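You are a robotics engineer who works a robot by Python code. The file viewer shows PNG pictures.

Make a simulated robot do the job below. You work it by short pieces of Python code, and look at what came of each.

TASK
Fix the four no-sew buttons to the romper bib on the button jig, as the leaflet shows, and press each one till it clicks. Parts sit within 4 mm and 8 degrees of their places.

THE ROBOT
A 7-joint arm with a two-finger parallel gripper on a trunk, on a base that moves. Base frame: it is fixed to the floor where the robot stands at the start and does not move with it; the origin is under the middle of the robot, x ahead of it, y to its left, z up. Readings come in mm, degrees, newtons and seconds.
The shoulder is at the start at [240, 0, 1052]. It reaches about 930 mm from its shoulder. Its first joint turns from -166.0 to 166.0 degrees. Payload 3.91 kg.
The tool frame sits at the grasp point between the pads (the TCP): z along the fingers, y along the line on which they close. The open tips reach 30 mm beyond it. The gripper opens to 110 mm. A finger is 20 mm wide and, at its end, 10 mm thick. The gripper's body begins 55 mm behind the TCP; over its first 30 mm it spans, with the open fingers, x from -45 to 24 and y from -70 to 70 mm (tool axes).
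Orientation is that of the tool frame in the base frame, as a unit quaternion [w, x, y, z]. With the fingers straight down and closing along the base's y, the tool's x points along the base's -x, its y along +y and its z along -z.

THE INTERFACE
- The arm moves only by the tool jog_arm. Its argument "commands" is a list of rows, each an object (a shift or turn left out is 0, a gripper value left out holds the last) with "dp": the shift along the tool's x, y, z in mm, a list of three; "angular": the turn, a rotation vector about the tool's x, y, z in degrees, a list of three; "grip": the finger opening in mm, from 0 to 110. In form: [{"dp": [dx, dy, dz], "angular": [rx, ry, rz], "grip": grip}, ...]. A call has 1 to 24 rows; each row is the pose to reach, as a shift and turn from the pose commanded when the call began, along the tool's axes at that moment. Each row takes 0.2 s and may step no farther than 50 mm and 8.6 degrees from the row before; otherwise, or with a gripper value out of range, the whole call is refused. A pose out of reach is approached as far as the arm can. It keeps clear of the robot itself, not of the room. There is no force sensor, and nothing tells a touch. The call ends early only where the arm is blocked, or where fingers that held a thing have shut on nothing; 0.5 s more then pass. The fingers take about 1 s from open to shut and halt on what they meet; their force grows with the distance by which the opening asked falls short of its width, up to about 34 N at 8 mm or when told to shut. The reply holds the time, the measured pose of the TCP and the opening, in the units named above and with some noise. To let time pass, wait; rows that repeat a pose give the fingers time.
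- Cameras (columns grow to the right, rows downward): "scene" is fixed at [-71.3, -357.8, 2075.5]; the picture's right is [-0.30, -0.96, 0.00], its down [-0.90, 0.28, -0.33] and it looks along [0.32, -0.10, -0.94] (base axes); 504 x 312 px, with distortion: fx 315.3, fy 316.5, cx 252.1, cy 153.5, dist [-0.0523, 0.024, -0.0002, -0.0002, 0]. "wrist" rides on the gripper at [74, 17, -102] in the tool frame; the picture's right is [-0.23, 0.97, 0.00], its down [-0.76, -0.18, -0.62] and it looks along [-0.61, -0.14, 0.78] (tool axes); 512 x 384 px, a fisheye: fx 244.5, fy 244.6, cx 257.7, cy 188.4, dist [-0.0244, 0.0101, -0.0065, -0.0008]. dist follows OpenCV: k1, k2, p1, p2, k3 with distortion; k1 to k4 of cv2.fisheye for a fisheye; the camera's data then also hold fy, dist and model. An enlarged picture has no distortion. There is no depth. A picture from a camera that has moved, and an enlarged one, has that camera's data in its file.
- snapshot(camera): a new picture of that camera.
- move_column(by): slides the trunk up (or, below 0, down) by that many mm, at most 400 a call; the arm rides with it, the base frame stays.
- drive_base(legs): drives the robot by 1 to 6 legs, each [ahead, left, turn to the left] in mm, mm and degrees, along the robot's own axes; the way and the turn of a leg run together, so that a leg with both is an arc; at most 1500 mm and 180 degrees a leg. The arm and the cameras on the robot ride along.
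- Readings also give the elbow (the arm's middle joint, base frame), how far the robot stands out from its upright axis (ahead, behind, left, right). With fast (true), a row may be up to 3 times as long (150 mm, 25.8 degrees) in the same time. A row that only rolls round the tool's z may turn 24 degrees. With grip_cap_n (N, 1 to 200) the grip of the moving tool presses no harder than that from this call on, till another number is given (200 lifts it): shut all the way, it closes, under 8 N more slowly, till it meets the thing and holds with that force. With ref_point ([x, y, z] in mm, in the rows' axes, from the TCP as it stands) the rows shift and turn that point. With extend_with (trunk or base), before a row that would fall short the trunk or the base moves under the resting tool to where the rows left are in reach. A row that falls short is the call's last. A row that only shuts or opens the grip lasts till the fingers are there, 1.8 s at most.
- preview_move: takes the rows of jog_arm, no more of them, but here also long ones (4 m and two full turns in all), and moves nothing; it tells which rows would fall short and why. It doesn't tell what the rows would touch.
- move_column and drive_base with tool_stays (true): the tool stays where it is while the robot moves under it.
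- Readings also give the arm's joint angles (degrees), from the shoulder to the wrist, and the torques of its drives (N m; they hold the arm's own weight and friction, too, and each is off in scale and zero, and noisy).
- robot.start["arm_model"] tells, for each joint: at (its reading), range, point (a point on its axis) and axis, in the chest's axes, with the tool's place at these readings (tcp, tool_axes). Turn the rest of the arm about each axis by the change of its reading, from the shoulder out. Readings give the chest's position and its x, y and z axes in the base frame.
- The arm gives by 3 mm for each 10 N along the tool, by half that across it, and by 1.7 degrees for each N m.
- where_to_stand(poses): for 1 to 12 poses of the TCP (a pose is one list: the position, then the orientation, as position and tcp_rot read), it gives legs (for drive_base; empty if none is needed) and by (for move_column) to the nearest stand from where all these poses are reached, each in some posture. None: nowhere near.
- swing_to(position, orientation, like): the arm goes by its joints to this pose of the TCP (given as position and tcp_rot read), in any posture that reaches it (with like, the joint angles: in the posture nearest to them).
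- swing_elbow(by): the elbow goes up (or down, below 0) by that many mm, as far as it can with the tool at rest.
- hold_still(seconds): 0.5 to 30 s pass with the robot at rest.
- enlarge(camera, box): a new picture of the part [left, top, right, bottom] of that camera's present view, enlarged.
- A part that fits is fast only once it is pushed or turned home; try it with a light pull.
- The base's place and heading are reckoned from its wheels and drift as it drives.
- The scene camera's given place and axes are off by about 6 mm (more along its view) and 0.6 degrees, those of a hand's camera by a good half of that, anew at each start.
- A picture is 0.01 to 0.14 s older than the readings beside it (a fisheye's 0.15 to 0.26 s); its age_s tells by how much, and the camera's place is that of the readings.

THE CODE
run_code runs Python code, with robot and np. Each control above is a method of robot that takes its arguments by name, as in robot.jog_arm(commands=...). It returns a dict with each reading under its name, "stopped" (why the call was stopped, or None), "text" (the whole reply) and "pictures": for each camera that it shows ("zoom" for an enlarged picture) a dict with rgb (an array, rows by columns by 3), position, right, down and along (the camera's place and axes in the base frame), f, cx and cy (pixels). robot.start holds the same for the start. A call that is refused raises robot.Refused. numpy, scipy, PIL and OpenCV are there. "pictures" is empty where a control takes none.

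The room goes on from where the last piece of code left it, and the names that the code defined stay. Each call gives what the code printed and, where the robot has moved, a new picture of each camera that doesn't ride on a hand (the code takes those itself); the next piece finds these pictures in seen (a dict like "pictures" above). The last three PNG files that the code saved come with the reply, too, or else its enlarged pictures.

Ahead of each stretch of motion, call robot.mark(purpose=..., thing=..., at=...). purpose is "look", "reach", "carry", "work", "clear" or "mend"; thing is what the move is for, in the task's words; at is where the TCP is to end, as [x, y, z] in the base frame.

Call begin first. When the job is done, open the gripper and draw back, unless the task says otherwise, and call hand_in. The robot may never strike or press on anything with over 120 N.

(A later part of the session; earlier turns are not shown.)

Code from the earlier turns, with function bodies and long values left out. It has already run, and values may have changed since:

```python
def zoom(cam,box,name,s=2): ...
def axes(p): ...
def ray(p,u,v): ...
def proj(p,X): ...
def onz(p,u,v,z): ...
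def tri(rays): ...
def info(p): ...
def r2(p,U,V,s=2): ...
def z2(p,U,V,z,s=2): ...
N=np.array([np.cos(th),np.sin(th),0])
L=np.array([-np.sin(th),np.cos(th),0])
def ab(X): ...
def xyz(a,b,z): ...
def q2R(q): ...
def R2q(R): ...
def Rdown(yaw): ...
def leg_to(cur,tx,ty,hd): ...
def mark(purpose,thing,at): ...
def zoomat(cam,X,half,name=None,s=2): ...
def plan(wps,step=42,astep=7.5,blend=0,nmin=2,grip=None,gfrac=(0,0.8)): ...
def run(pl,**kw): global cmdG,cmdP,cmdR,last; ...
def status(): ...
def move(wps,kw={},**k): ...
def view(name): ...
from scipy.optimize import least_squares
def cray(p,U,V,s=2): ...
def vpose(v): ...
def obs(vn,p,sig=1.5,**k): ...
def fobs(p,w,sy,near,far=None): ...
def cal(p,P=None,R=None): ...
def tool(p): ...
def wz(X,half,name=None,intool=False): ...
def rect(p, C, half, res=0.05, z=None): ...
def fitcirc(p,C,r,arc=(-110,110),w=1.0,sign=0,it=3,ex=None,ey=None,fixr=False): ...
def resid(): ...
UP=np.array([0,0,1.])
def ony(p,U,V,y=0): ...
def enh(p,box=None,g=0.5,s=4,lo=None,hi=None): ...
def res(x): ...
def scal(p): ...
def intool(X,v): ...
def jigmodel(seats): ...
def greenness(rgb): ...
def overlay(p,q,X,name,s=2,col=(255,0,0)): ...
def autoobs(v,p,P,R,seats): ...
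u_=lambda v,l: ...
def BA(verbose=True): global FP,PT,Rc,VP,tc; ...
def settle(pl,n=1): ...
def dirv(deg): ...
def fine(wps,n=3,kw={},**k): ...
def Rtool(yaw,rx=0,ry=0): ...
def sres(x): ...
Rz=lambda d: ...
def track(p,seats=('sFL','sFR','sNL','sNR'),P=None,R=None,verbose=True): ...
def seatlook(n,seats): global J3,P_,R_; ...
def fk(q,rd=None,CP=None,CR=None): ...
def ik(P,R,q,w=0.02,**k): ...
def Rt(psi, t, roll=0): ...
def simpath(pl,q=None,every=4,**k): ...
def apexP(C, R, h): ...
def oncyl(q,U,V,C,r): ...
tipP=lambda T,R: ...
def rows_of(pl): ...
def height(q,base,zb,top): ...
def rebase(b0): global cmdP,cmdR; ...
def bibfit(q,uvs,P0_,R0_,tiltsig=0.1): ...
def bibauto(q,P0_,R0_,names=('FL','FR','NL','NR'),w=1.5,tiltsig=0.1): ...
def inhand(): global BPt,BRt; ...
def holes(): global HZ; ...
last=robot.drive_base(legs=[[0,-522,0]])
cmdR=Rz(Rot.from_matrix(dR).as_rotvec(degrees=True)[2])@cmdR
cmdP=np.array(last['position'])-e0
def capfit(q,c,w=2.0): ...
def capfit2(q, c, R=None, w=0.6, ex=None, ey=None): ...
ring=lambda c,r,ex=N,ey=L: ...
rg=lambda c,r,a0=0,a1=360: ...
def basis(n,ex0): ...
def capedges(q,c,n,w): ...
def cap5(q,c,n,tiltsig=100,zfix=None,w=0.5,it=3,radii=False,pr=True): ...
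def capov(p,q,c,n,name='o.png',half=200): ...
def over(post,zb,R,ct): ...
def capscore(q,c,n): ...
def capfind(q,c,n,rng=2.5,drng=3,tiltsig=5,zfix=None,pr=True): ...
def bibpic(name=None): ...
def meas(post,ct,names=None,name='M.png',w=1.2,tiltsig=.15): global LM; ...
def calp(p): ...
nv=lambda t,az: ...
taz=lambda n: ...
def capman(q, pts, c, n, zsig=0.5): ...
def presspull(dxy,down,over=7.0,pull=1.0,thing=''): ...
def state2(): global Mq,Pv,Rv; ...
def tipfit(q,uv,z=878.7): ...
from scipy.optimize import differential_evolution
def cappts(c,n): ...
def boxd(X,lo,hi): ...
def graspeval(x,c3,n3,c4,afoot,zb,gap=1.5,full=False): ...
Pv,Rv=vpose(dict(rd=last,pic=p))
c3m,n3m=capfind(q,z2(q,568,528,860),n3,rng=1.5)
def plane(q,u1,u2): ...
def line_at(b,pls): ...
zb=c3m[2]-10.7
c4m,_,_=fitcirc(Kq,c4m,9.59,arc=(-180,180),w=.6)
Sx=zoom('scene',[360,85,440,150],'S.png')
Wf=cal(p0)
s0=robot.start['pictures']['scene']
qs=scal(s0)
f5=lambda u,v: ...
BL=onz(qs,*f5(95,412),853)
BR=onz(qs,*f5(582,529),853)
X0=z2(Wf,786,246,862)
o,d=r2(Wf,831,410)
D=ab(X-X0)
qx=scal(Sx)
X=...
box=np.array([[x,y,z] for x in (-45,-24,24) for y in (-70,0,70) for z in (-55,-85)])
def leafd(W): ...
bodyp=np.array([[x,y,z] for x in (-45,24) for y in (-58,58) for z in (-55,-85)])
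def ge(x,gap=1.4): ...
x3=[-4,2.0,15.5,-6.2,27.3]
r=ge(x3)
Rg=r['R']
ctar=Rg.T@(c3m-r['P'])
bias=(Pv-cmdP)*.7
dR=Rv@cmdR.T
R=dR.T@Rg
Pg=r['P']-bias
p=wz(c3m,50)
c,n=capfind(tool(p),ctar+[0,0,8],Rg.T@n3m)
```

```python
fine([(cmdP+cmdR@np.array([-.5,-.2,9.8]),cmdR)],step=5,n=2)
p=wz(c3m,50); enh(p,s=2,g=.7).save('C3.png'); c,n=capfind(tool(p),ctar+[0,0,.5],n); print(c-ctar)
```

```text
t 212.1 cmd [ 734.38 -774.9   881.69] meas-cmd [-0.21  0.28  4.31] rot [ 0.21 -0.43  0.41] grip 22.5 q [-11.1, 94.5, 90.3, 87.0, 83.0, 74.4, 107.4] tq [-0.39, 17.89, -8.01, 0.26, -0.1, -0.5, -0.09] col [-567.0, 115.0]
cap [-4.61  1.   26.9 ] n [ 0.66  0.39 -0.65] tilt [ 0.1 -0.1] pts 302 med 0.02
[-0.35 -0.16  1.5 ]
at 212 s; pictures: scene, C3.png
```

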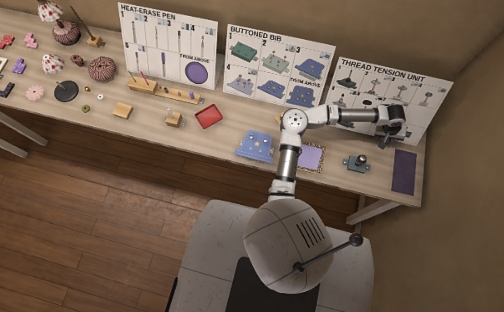

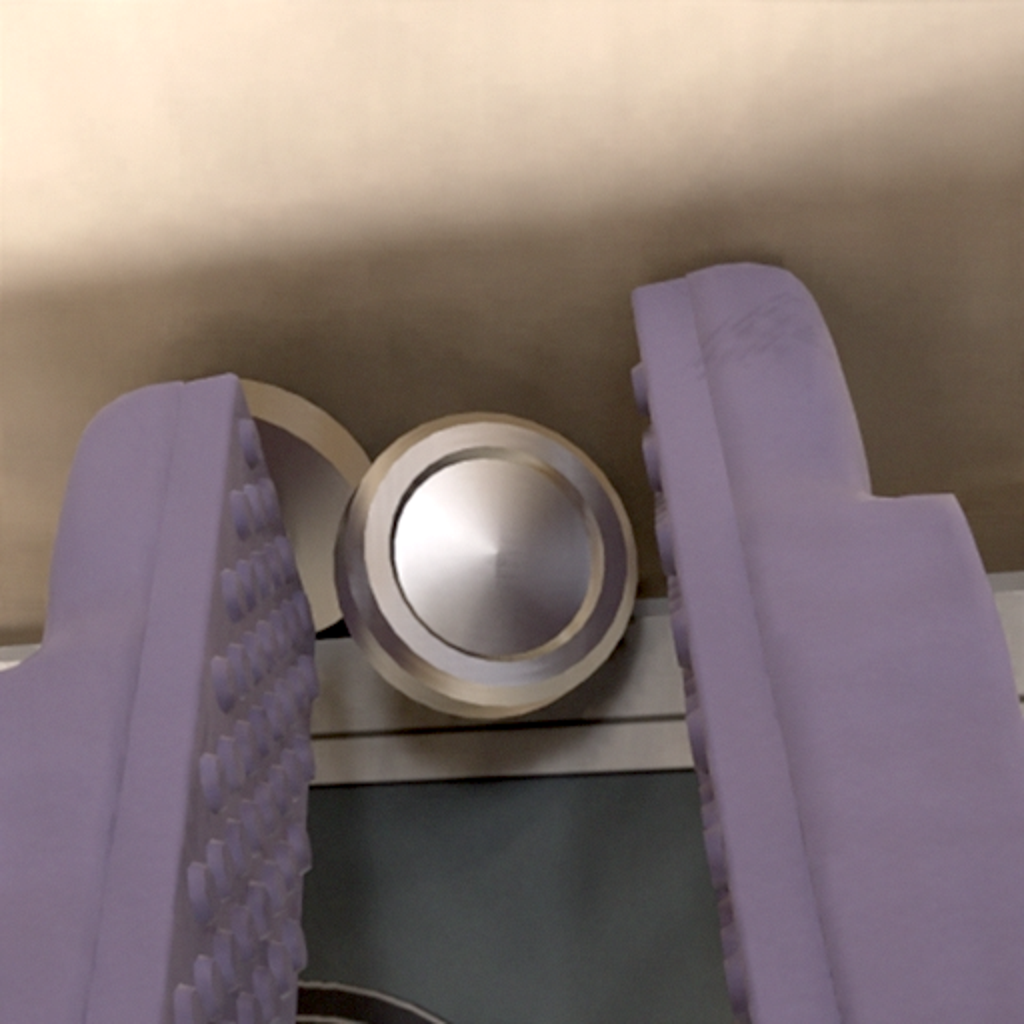

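```python
P1=cmdP+cmdR@np.array([-.2,0,1.3]); R=cmdR.copy()
run(settle([(P1,R,None),(P1,R,16.5)],2))
p=wz(c3m,50); enh(p,s=2,g=.7).save('C3.png'); CT3,NT3=capfind(tool(p),ctar+[0,0,.5],n,tiltsig=20); print(CT3-ctar); capov(p,tool(p),CT3,NT3,half=260)
```

```text
t 213.4 cmd [ 734.6  -775.26  880.45] meas-cmd [-0.83 -0.42  3.65] rot [ 0.32 -0.46  0.41] grip 17.2 q [-11.0, 94.4, 90.3, 87.0, 83.0, 74.3, 107.4] tq [-1.24, 16.41, -7.91, 0.19, 0.06, -0.34, -0.06] col [-567.0, 115.0]
cap [-3.6   0.73 27.62] n [ 0.6   0.44 -0.67] tilt [-0.5  4.4] pts 178 med 0.116
[ 0.66 -0.44  2.21]
at 213 s; pictures: scene, C3.png, o.png
```

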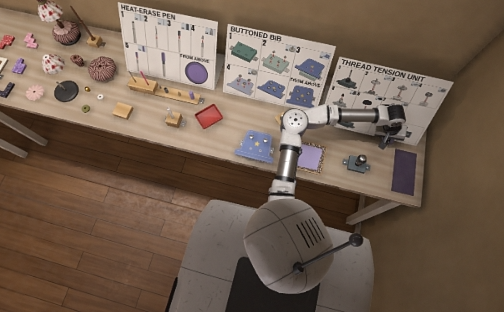

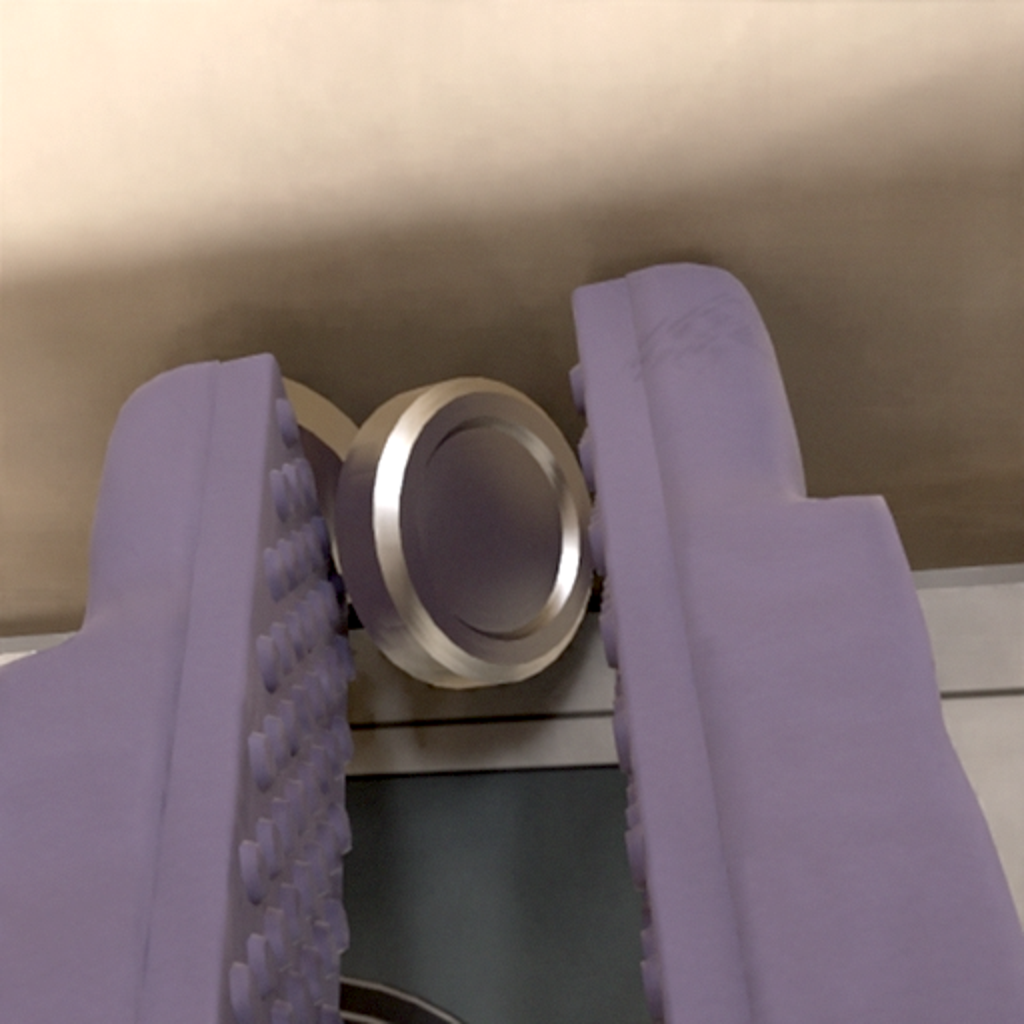

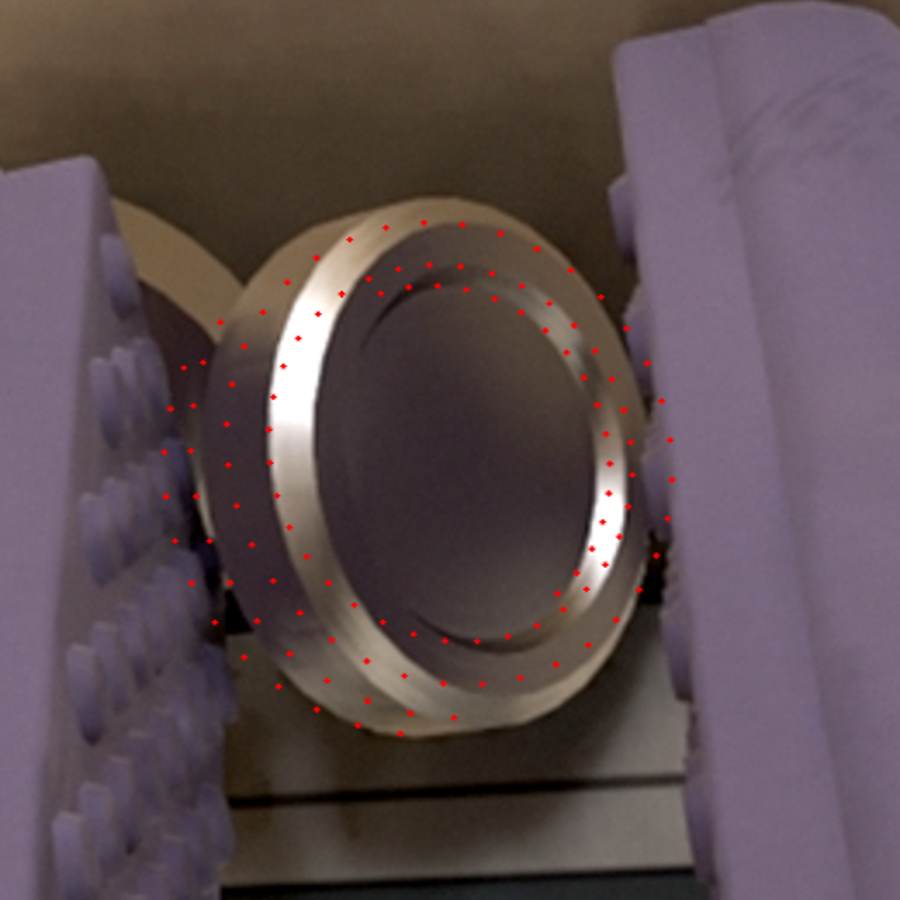

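```python
q=tool(p); o=np.array(q['position'])
ptsA=[(478,390),(430,418),(405,470),(400,530),(415,590),(450,645),(497,665),(550,645),(582,580),(582,510),(553,440),(520,403)]
def fitA(q,pts,c,n):
    o=np.array(q['position']); d=np.array([r2(q,*uv)[1] for uv in pts])
    def res(x):
        nn=x[3:]/np.linalg.norm(x[3:]); X=o+d*(((x[:3]-o)@nn)/(d@nn))[:,None]; return np.r_[np.linalg.norm(X-x[:3],axis=1)-8.58,np.linalg.norm(x[3:])-1]
    s=least_squares(res,np.r_[c,n]); return s.x[:3],s.x[3:]/np.linalg.norm(s.x[3:])
c,n=fitA(q,ptsA,ctar,[.45,.75,-.48]); print(c,n)
CT3,NT3=capfind(q,c,n,rng=.5,drng=1.5,tiltsig=20); capov(p,q,CT3,NT3,half=260)
X=cappts(CT3,NT3)
for i,nm in enumerate(['A','B','C','cone','sh1','sh2']):
    Y=X[48*i:48*i+48]; print(nm,Y[Y[:,1].argmax()].round(1),Y[Y[:,1].argmin()].round(1))
Pv,Rv=vpose(dict(rd=last,pic=p)); print(taz(Rv@NT3),ab(Pv+Rv@CT3),(Pv+X@Rv.T)[:,2].min())
```

```text
[-3.52  1.77 26.47] [ 0.29  0.8  -0.53]
cap [-6.32  1.05 31.05] n [ 0.31  0.8  -0.52] tilt [ 0.1 -1.4] pts 194 med 0.05
A [-10.2   6.2  36.7] [-2.4 -4.1 25.4]
B [-11.    6.   37.9] [-2.3 -5.6 25.3]
C [-12.2   3.   39.8] [-3.4 -8.6 27.3]
cone [-11.5   0.5  39. ] [-5.  -8.2 29.6]
sh1 [-10.8  -2.   38.1] [-6.5 -7.8 31.8]
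sh2 [-11.6  -4.   39.4] [-7.2 -9.8 33.1]
(74.3, 106.0) [ 739.89 -783.6   854.81] 844.2744824651047
at 213 s; pictures: o.png
```

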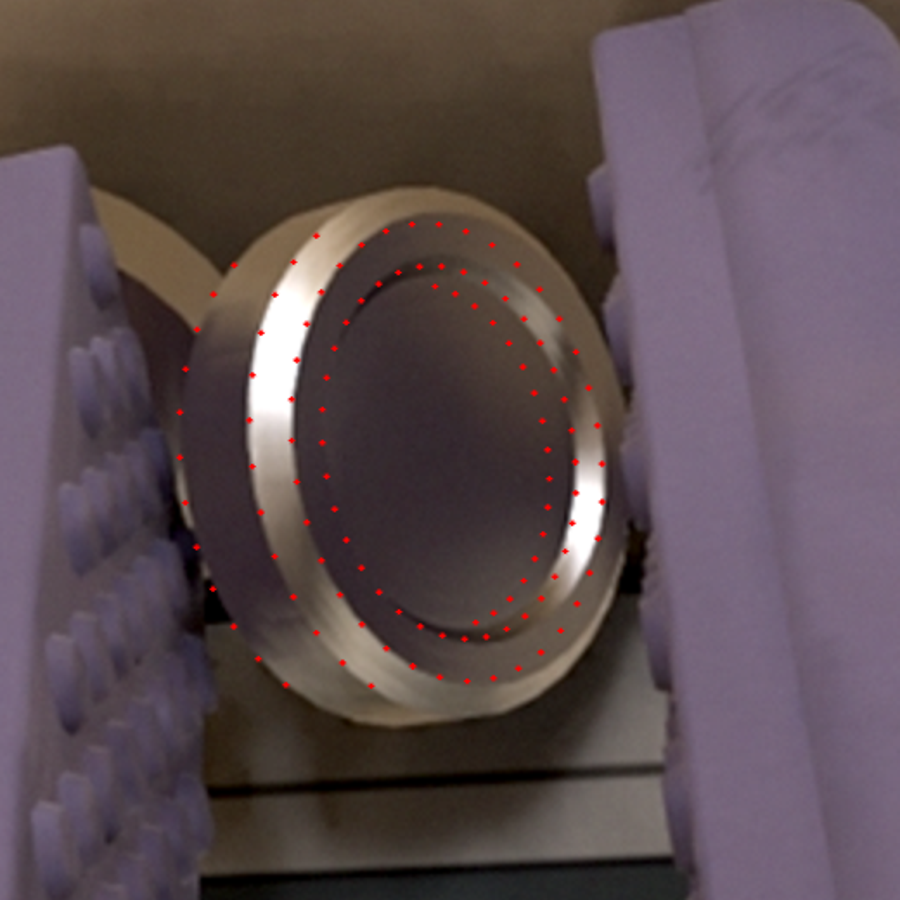

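```python
u,v=proj(q,CT3)[0]*2; f9=lambda x,y:(int(u-260)+x*520/900,int(v-260)+y*520/900)
ptsA=[f9(*t) for t in [(437,212),(370,235),(315,305),(295,410),(307,520),(350,615),(420,673),(480,683),(560,650),(610,570),(619,480),(598,365),(550,275),(495,226)]]
c,n=fitA(q,ptsA,ctar,[.45,.75,-.48]); print(c,n)
CT3,NT3=cap5(q,c,n,w=.25,it=2,tiltsig=20); capov(p,q,CT3,NT3,half=260)
X=cappts(CT3,NT3)
for i,nm in enumerate(['A','B','C','cone','sh1','sh2']):
    Y=X[48*i:48*i+48]; print(nm,Y[Y[:,1].argmax()].round(1),Y[Y[:,1].argmin()].round(1))
print(taz(Rv@NT3),ab(Pv+Rv@CT3),(Pv+X@Rv.T)[:,2].min())
```

```text
[-3.64  1.85 26.64] [ 0.31  0.79 -0.53]
cap [-3.53  2.06 26.52] n [ 0.33  0.76 -0.56] tilt [ 2.5 -0.3] pts 274 med 0.021
A [-7.2  7.6 31.9] [ 0.2 -3.5 21.2]
B [-8.   7.5 33.1] [ 0.2 -5.  21.2]
C [-9.3  4.7 35.2] [-1.  -7.8 23.2]
cone [-8.7  2.  34.5] [-2.5 -7.3 25.5]
sh1 [-8.1 -0.5 33.7] [-3.9 -6.7 27.7]
sh2 [-8.9 -2.4 35.1] [-4.8 -8.6 29.1]
(71.3, 107.9) [ 737.08 -781.23  858.78] 848.1550132494973
at 213 s; pictures: o.png
```

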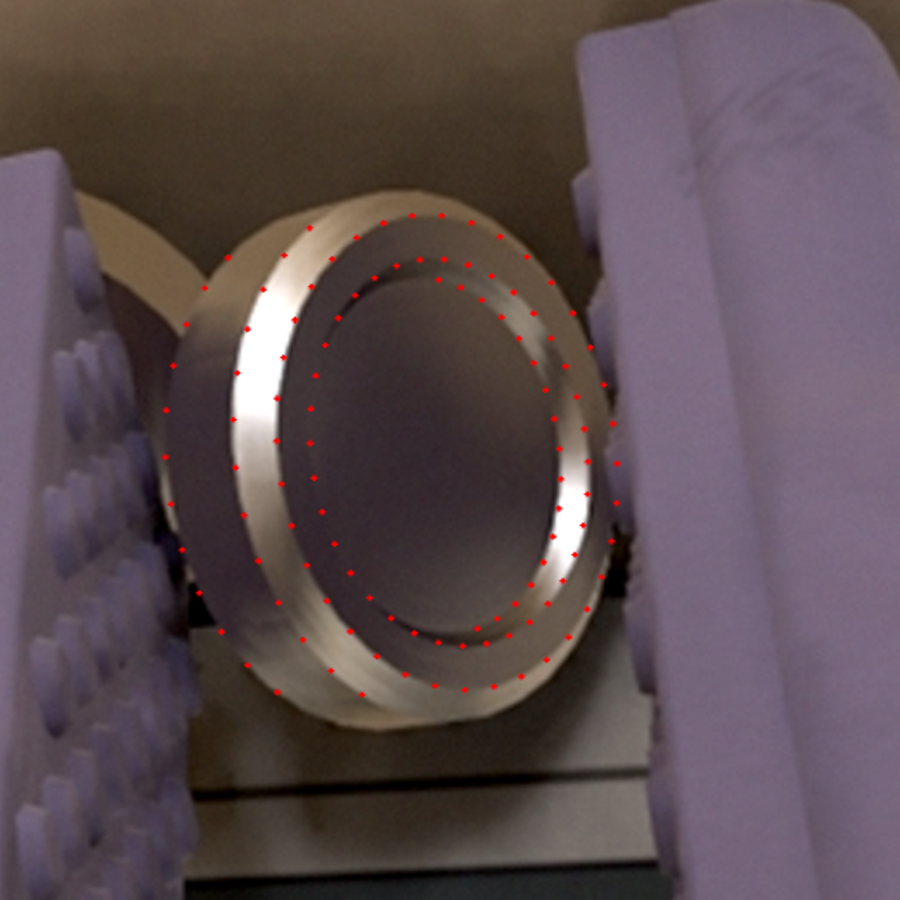

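```python
P1=cmdP+0.8*UP
run(settle([(P1,cmdR,13.3)],2))
p=wz(c3m,50); enh(p,s=2,g=.7).save('C3.png')
```

```text
t 214.2 cmd [ 734.6  -775.26  881.25] meas-cmd [-1.07 -0.8   3.35] rot [ 0.43 -0.51  0.31] grip 13.1 q [-11.1, 94.4, 90.2, 87.1, 83.1, 74.1, 107.4] tq [-0.5, 17.19, -7.65, 0.68, 0.0, -0.24, -0.03] col [-567.0, 115.0]
at 214 s; pictures: scene, C3.png
```

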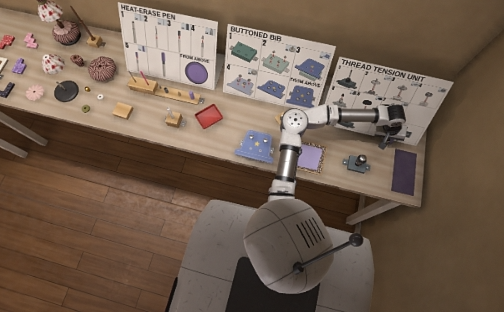

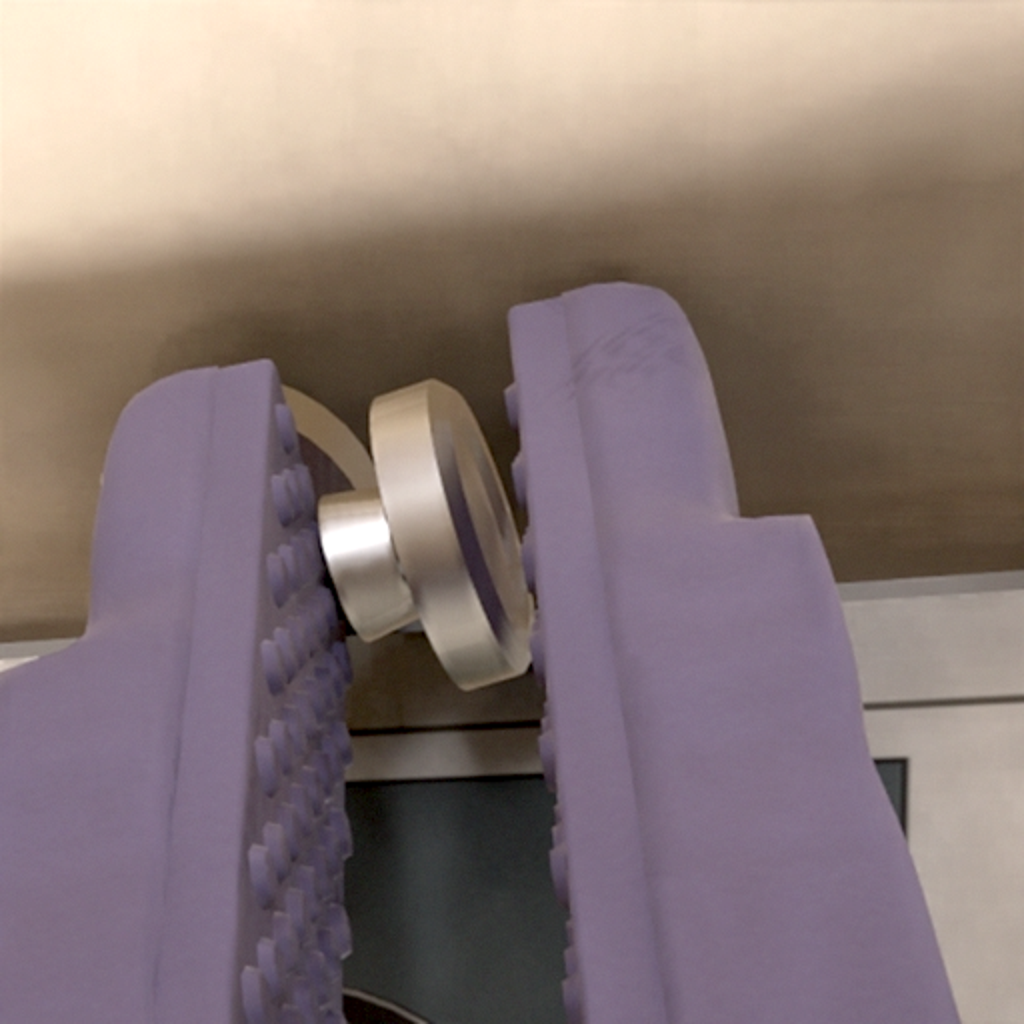

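```python
P1=cmdP+0.5*UP
run(settle([(P1,cmdR,7.0)],2))
p=wz(c3m,50); enh(p,s=2,g=.7).save('C3.png'); C3b=p
```

```text
t 215.6 cmd [ 734.6  -775.26  881.75] meas-cmd [-2.34 -1.22  3.45] rot [ 0.52 -0.63  0.47] grip 9.4 q [-11.0, 94.5, 90.2, 87.1, 83.1, 74.2, 107.3] tq [-0.84, 16.75, -7.0, 0.59, -0.02, 0.14, -0.11] col [-567.0, 115.0]
at 216 s; pictures: scene, C3.png
```

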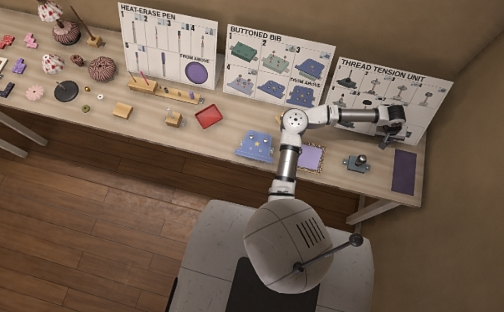

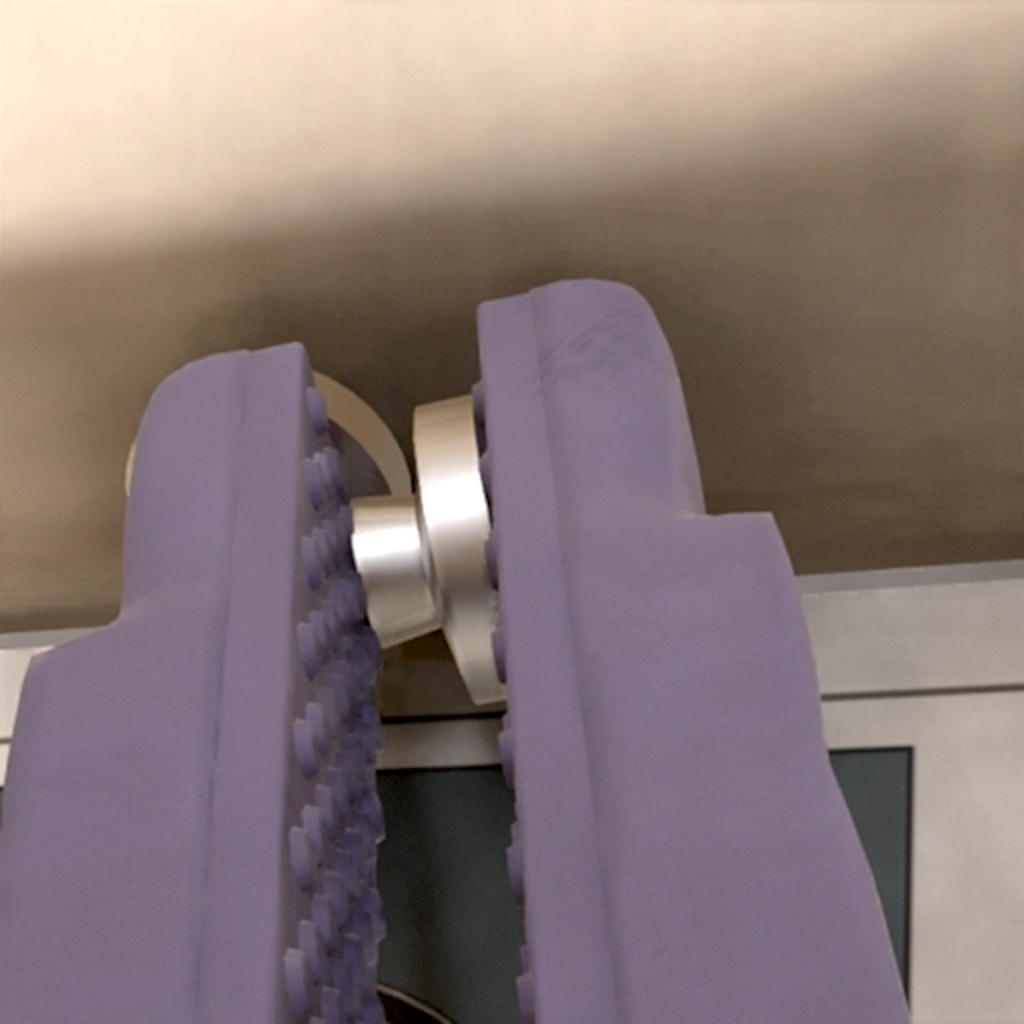

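```python
q=tool(C3b)
o,d1=r2(q,418,407); _,d2=r2(q,477,705); an_=np.arccos(d1@d2); dist=9.59/np.sin(an_/2); m=(d1+d2)/np.linalg.norm(d1+d2); cc=o+dist*m; print(cc)
CT3=np.array([cc[0],0.1,cc[2]])
R=Rtool(-4,-24,0); low=CT3+[0,0,9.6]
Pset=xyz(708,-768,849.3+2.5)-R@low
R1=Rtool(-4,8,-1); P1=xyz(729,-778,849+12)-R1@low
R2=Rtool(-4,-16,0); P2=xyz(712,-770,849+12)-R2@low
pl=plan([(P1,R1),(P2,R2),(Pset,R)],step=14,astep=7); simpath(pl)
assert 25.5<cc[2]<29.5
mark('mend','third button cap',Pset)
run(settle(pl,2))
p=wz(CT3,60,intool=True); enh(p,s=2,g=.7).save('C3.png'); Pv,Rv=vpose(dict(rd=last,pic=p)); print(ab(Pv+Rv@low))
```

```text
[-5.71  0.32 27.28]
0 [-10.  95.  91.  86.  82.  76. 107.] 0.0 elbow [ 611. -384. 1082.]
4 [  3. 102.  98.  76.  80.  95. 105.] 0.0 elbow [ 602. -468. 1119.]
7 [ 12. 101. 104.  68.  81. 105. 106.] 0.0 elbow [ 589. -523. 1114.]
t 217.8 cmd [ 701.25 -782.66  885.45] meas-cmd [-1.22 -1.44  2.05] rot [ 0.13 -0.42  0.01] grip 9.4 q [12.6, 101.8, 104.0, 68.1, 80.4, 104.6, 105.7] tq [-1.04, 21.1, -7.24, -1.2, 0.14, 0.27, 0.01] col [-567.0, 115.0]
[ 706.01 -769.21  854.14]
at 218 s; pictures: scene, C3.png
```

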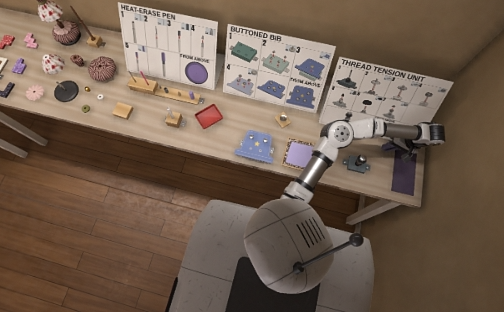

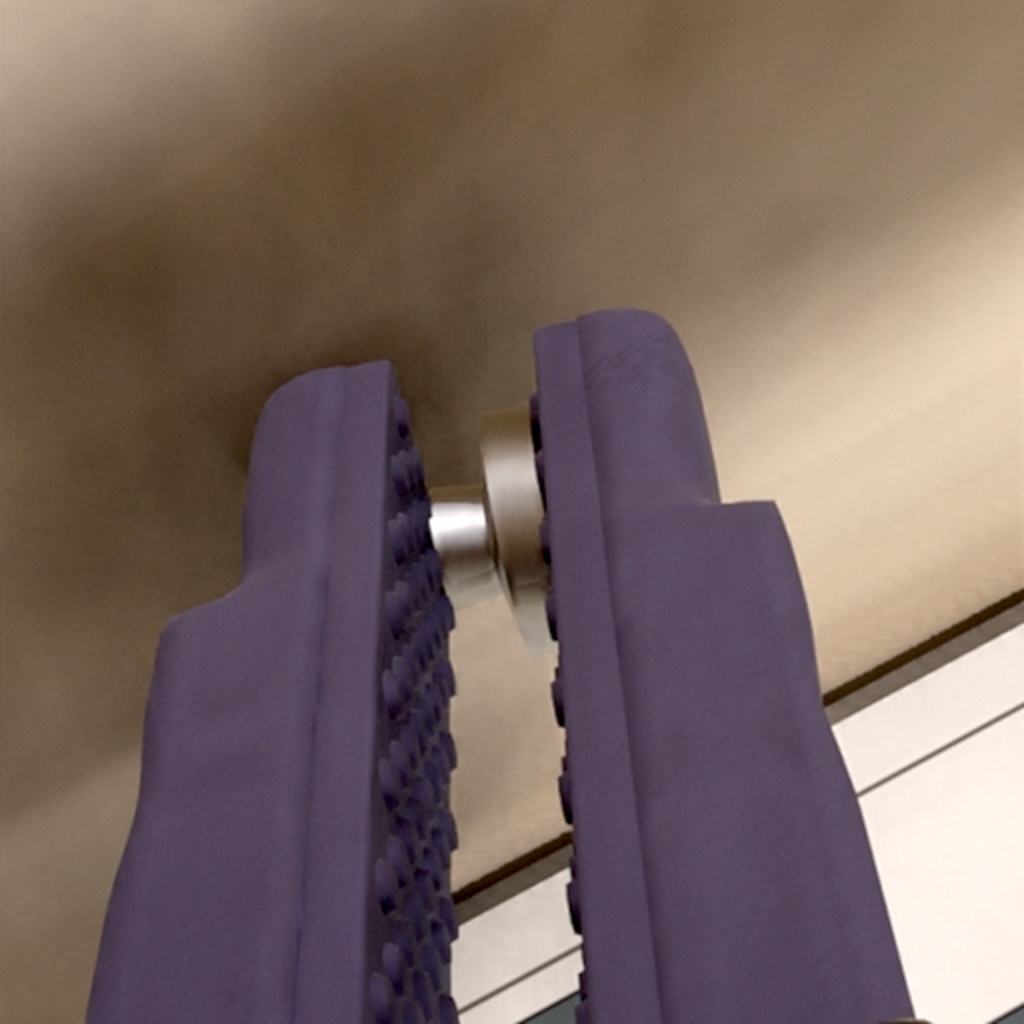

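```python
P0_=cmdP.copy(); R=cmdR.copy()
pl=[(P0_-2*UP,R,None),(P0_-3.4*UP,R,None),(P0_-3.3*UP,R,32.),(P0_+xyz(0,-1,-2.8),R,None),(P0_+xyz(0,-4,0),R,None),(P0_+xyz(0,-5,.5),R,None)]
run(settle(pl,2))
p=wz([-5,0,30],60,intool=True); enh(p,s=2,g=.7).save('C3.png'); Pv,Rv=vpose(dict(rd=last,pic=p)); C3=p
```

```text
t 219.8 cmd [ 701.25 -787.66  885.95] meas-cmd [-1.02 -1.    1.85] rot [ 0.13 -0.42  0.01] grip 32.2 q [13.4, 101.7, 104.1, 66.8, 80.5, 104.9, 106.1] tq [-1.1, 20.24, -7.17, -1.07, 0.15, 0.27, -0.09] col [-567.0, 115.0]
at 220 s; pictures: scene, C3.png
```

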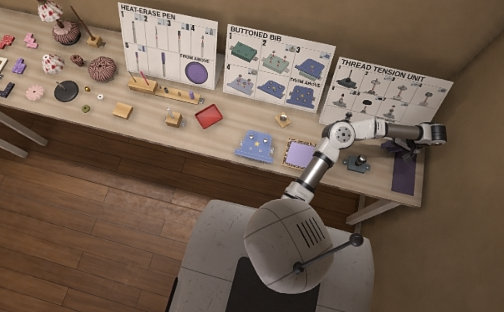

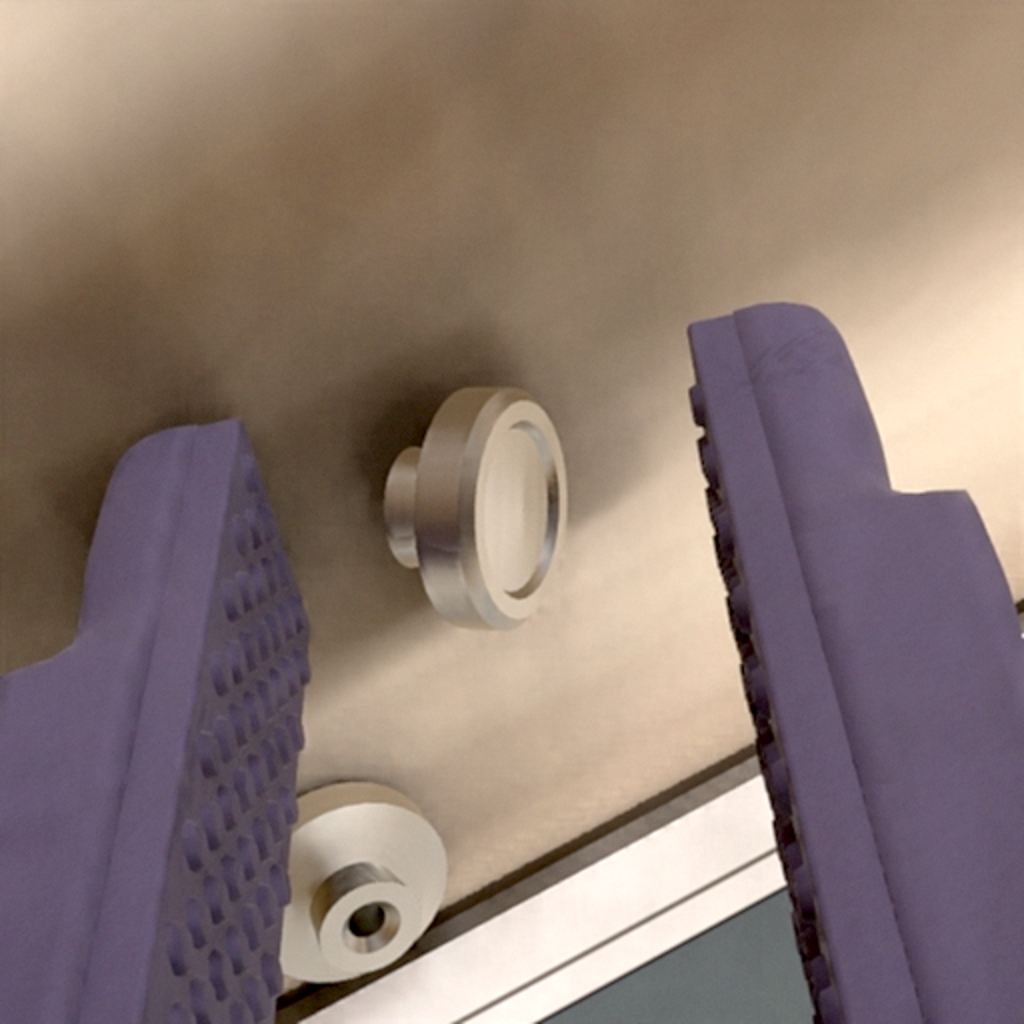

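```python
q=cal(C3)
c,n=fitA(q,[(523,400),(495,425),(478,480),(476,540),(490,595),(515,618),(545,590),(564,530),(565,470),(549,420)],z2(q,520,510,859),nv(42,90))
c3n,n3n=cap5(q,c,n,w=.3); print(ab(c3n),taz(n3n)); capov(C3,q,c3n,n3n)
s_=z2(q,372,926,c3n[2]); s_,r,e=fitcirc(q,s_,4.8,arc=(-180,180),w=.5); print(ab(s_),r,e); c4n=s_.copy()
```

```text
cap [  202.1  -1028.18   858.23] n [0.37 0.55 0.74] tilt [ 0.2 -1. ] pts 230 med 0.039
[ 706.18 -774.16  858.23] (41.8, 87.1)
[ 737.57 -799.    858.23] 4.846528243109655 0.03992620218466936
at 220 s; pictures: o.png
```

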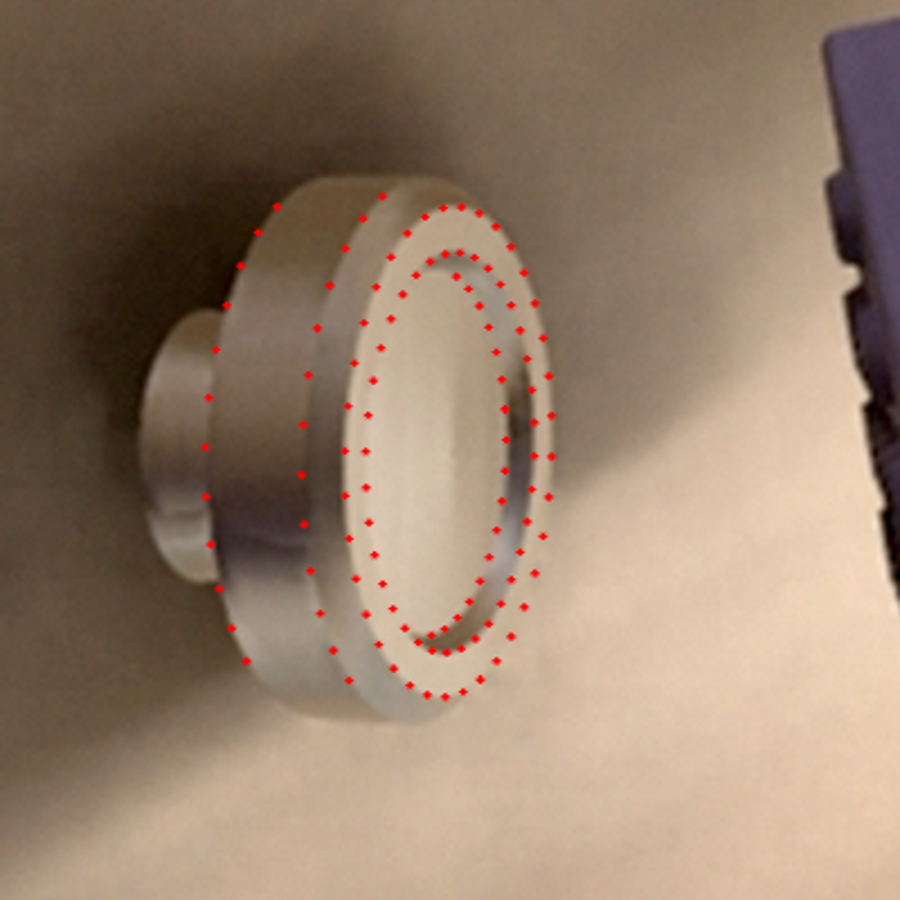

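```python
R=Rdown(-3); le=np.array([0,16,30.])
Pa=xyz(707,-770,860.0)-R@le; Pb_=xyz(706.5,-782.5,859.8)-R@le; Pc=xyz(706.8,-780.8,891)
pl=plan([(Pa,R)],step=12,astep=7)
pl+=[(Pa+(Pb_-Pa)*f,R,None) for f in (.4,.8,1,1)]+[(Pb_+(Pc-Pb_)*f,R,None) for f in (.3,.7,1)]
run(settle(pl,2))
p=wz([0,0,33],55,intool=True); enh(p,s=2,g=.7).save('C3.png'); C3=p
```

```text
t 222.9 cmd [ 706.8 -780.8  891. ] meas-cmd [-1.97 -0.4   2.3 ] rot [ 0.23 -0.43  0.08] grip 32.2 q [-2.3, 100.6, 95.1, 82.4, 79.2, 86.1, 103.2] tq [-0.54, 18.92, -8.07, -1.09, -0.03, -0.05, -0.05] col [-567.0, 115.0]
at 223 s; pictures: scene, C3.png
```

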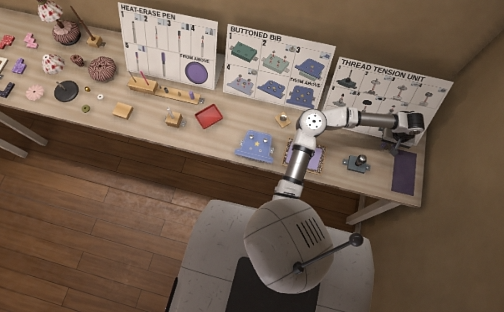

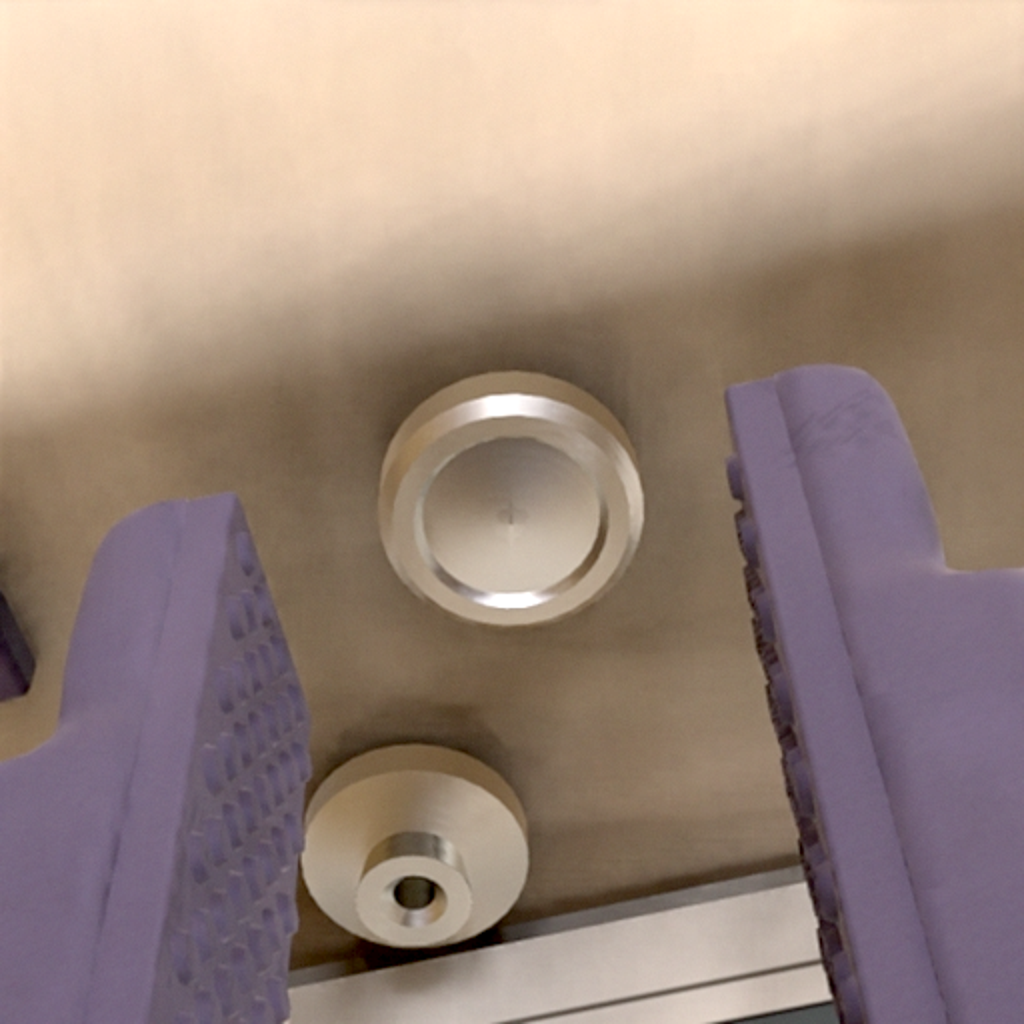

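```python
q=tool(C3); c,n=capfind(q,z2(q,511,517,34),[0,0,-1],rng=1.5)
qq=cal(C3); Pv,Rv=vpose(dict(rd=last,pic=C3)); zc=(Pv+Rv@c)[2]
s_=z2(qq,414,901,zc); s_,r,e=fitcirc(qq,s_,4.8,arc=(-180,180),w=.5); print(ab(s_),r,e); c4n=s_.copy()
assert abs(c[0])<3 and abs(c[1])<3 and 31<c[2]<37
P1=cmdP+cmdR@np.array([c[0],c[1],c[2]-25.0])
mark('reach','third button cap',P1)
run(settle(settle(plan([(P1,cmdR)],step=10),1)+[(P1,cmdR,16.0)],2))
p=wz([0,0,25],45,intool=True); enh(p,s=2,g=.7).save('G3.png'); CT3,n=capfind(tool(p),[0,0,25],[0,0,-1])
```

```text
cap [ 0.25  0.49 34.98] n [-0.01 -0.   -1.  ] tilt [-0.5  0.1] pts 314 med 0.019
[ 737.48 -798.6   858.57] 4.833323515967019 0.040111764774331427
t 224.9 cmd [ 706.58 -780.3   881.02] meas-cmd [-0.2  -2.3   2.68] rot [ 0.23 -0.43  0.08] grip 18.2 q [-2.3, 99.9, 95.8, 82.6, 79.8, 85.4, 103.1] tq [-1.31, 19.32, -8.22, -0.38, 0.0, -0.15, -0.16] col [-567.0, 115.0]
cap [-0.12 -0.14 24.94] n [-0.01  0.01 -1.  ] tilt [-0.7 -0.8] pts 354 med 0.019
at 225 s; pictures: scene, G3.png
```

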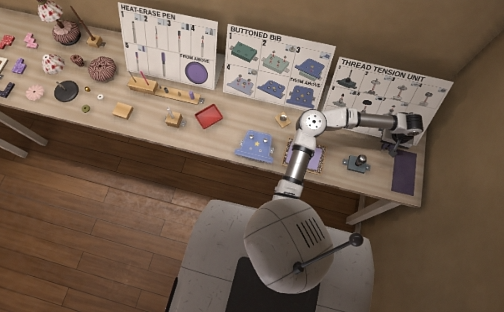

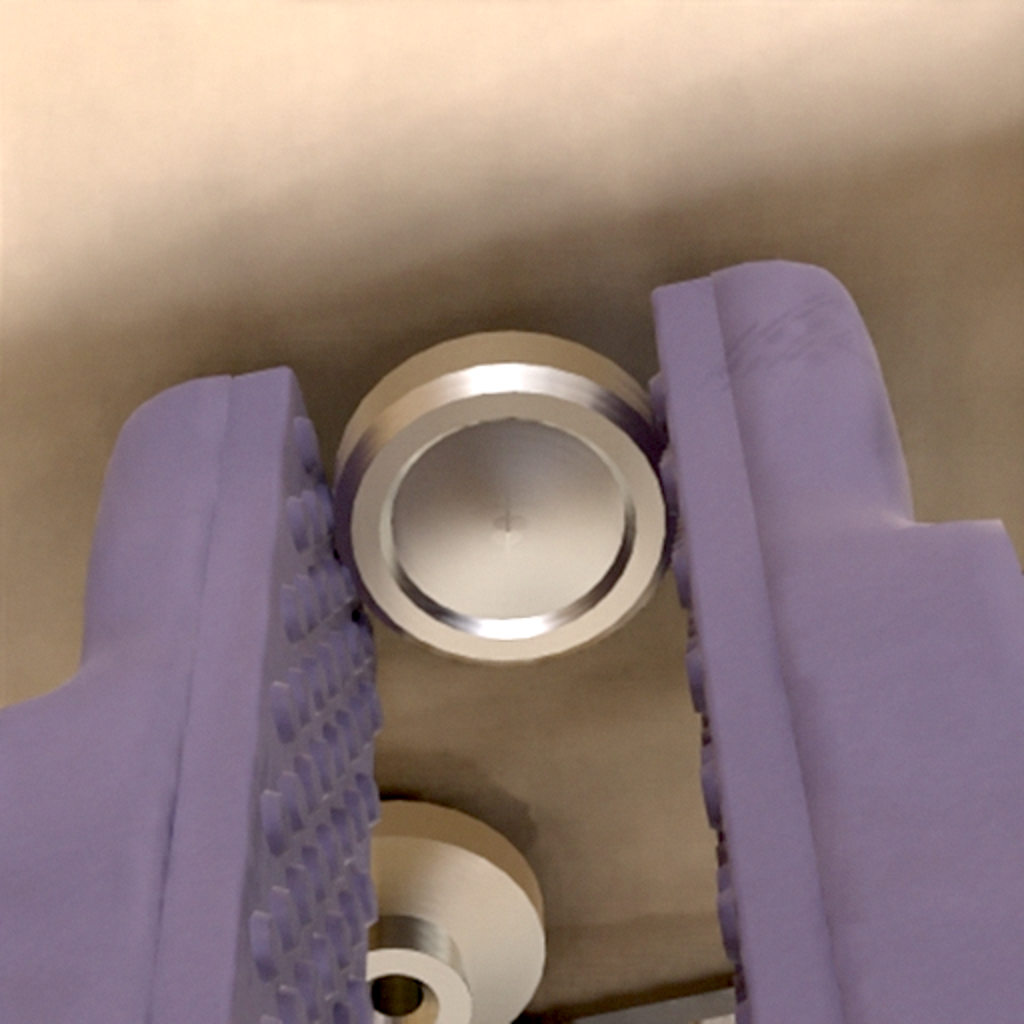

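```python
R=Rdown(0); postNL=xyz(561.4,-233.6,878.5)
Pt=over(postNL,871.9,R,CT3); Ph=over(postNL+xyz(.8,1.2,0),897,R,CT3)
mark('carry','third button cap',Pt)
pl=plan([(cmdP+50*UP,cmdR),(xyz(685,-690,1000),Rdown(-3)),(xyz(580,-310,968),Rdown(0)),(Ph,R)],blend=25,grip=10,gfrac=(.4,1)); simpath(pl)
run(settle(pl,3))
p=wz(xyz(580,-250,872),75); enh(p,s=2,g=.7).save('H3.png'); H3=p
```

```text
0 [ -3. 100.  95.  82.  79.  86. 103.] 0.0 elbow [ 607. -432. 1113.]
4 [-17. 108.  85.  95.  71.  93. 103.] 0.0 elbow [ 588. -344. 1168.]
8 [-44. 107.  78. 117.  70.  93. 106.] 0.0 elbow [ 524. -197. 1161.]
12 [-72. 100.  73. 129.  71.  97. 120.] 0.0 elbow [ 398.  -86. 1126.]
16 [-94.  92.  75. 130.  79.  99. 141.] 0.0 elbow [ 266.  -48. 1076.]
17 [-95.  92.  76. 130.  79.  99. 143.] 0.0 elbow [ 258.  -48. 1072.]
t 229.2 cmd [ 562.08 -232.26  931.94] meas-cmd [-1.59  0.04 -1.14] rot [ 0.1  -0.5   0.18] grip 17.9 q [-95.5, 91.4, 75.8, 130.9, 79.7, 99.3, 143.1] tq [-0.9, 13.04, -7.29, -0.42, -0.03, -0.11, -0.1] col [-567.0, 115.0]
at 229 s; pictures: scene, H3.png
```

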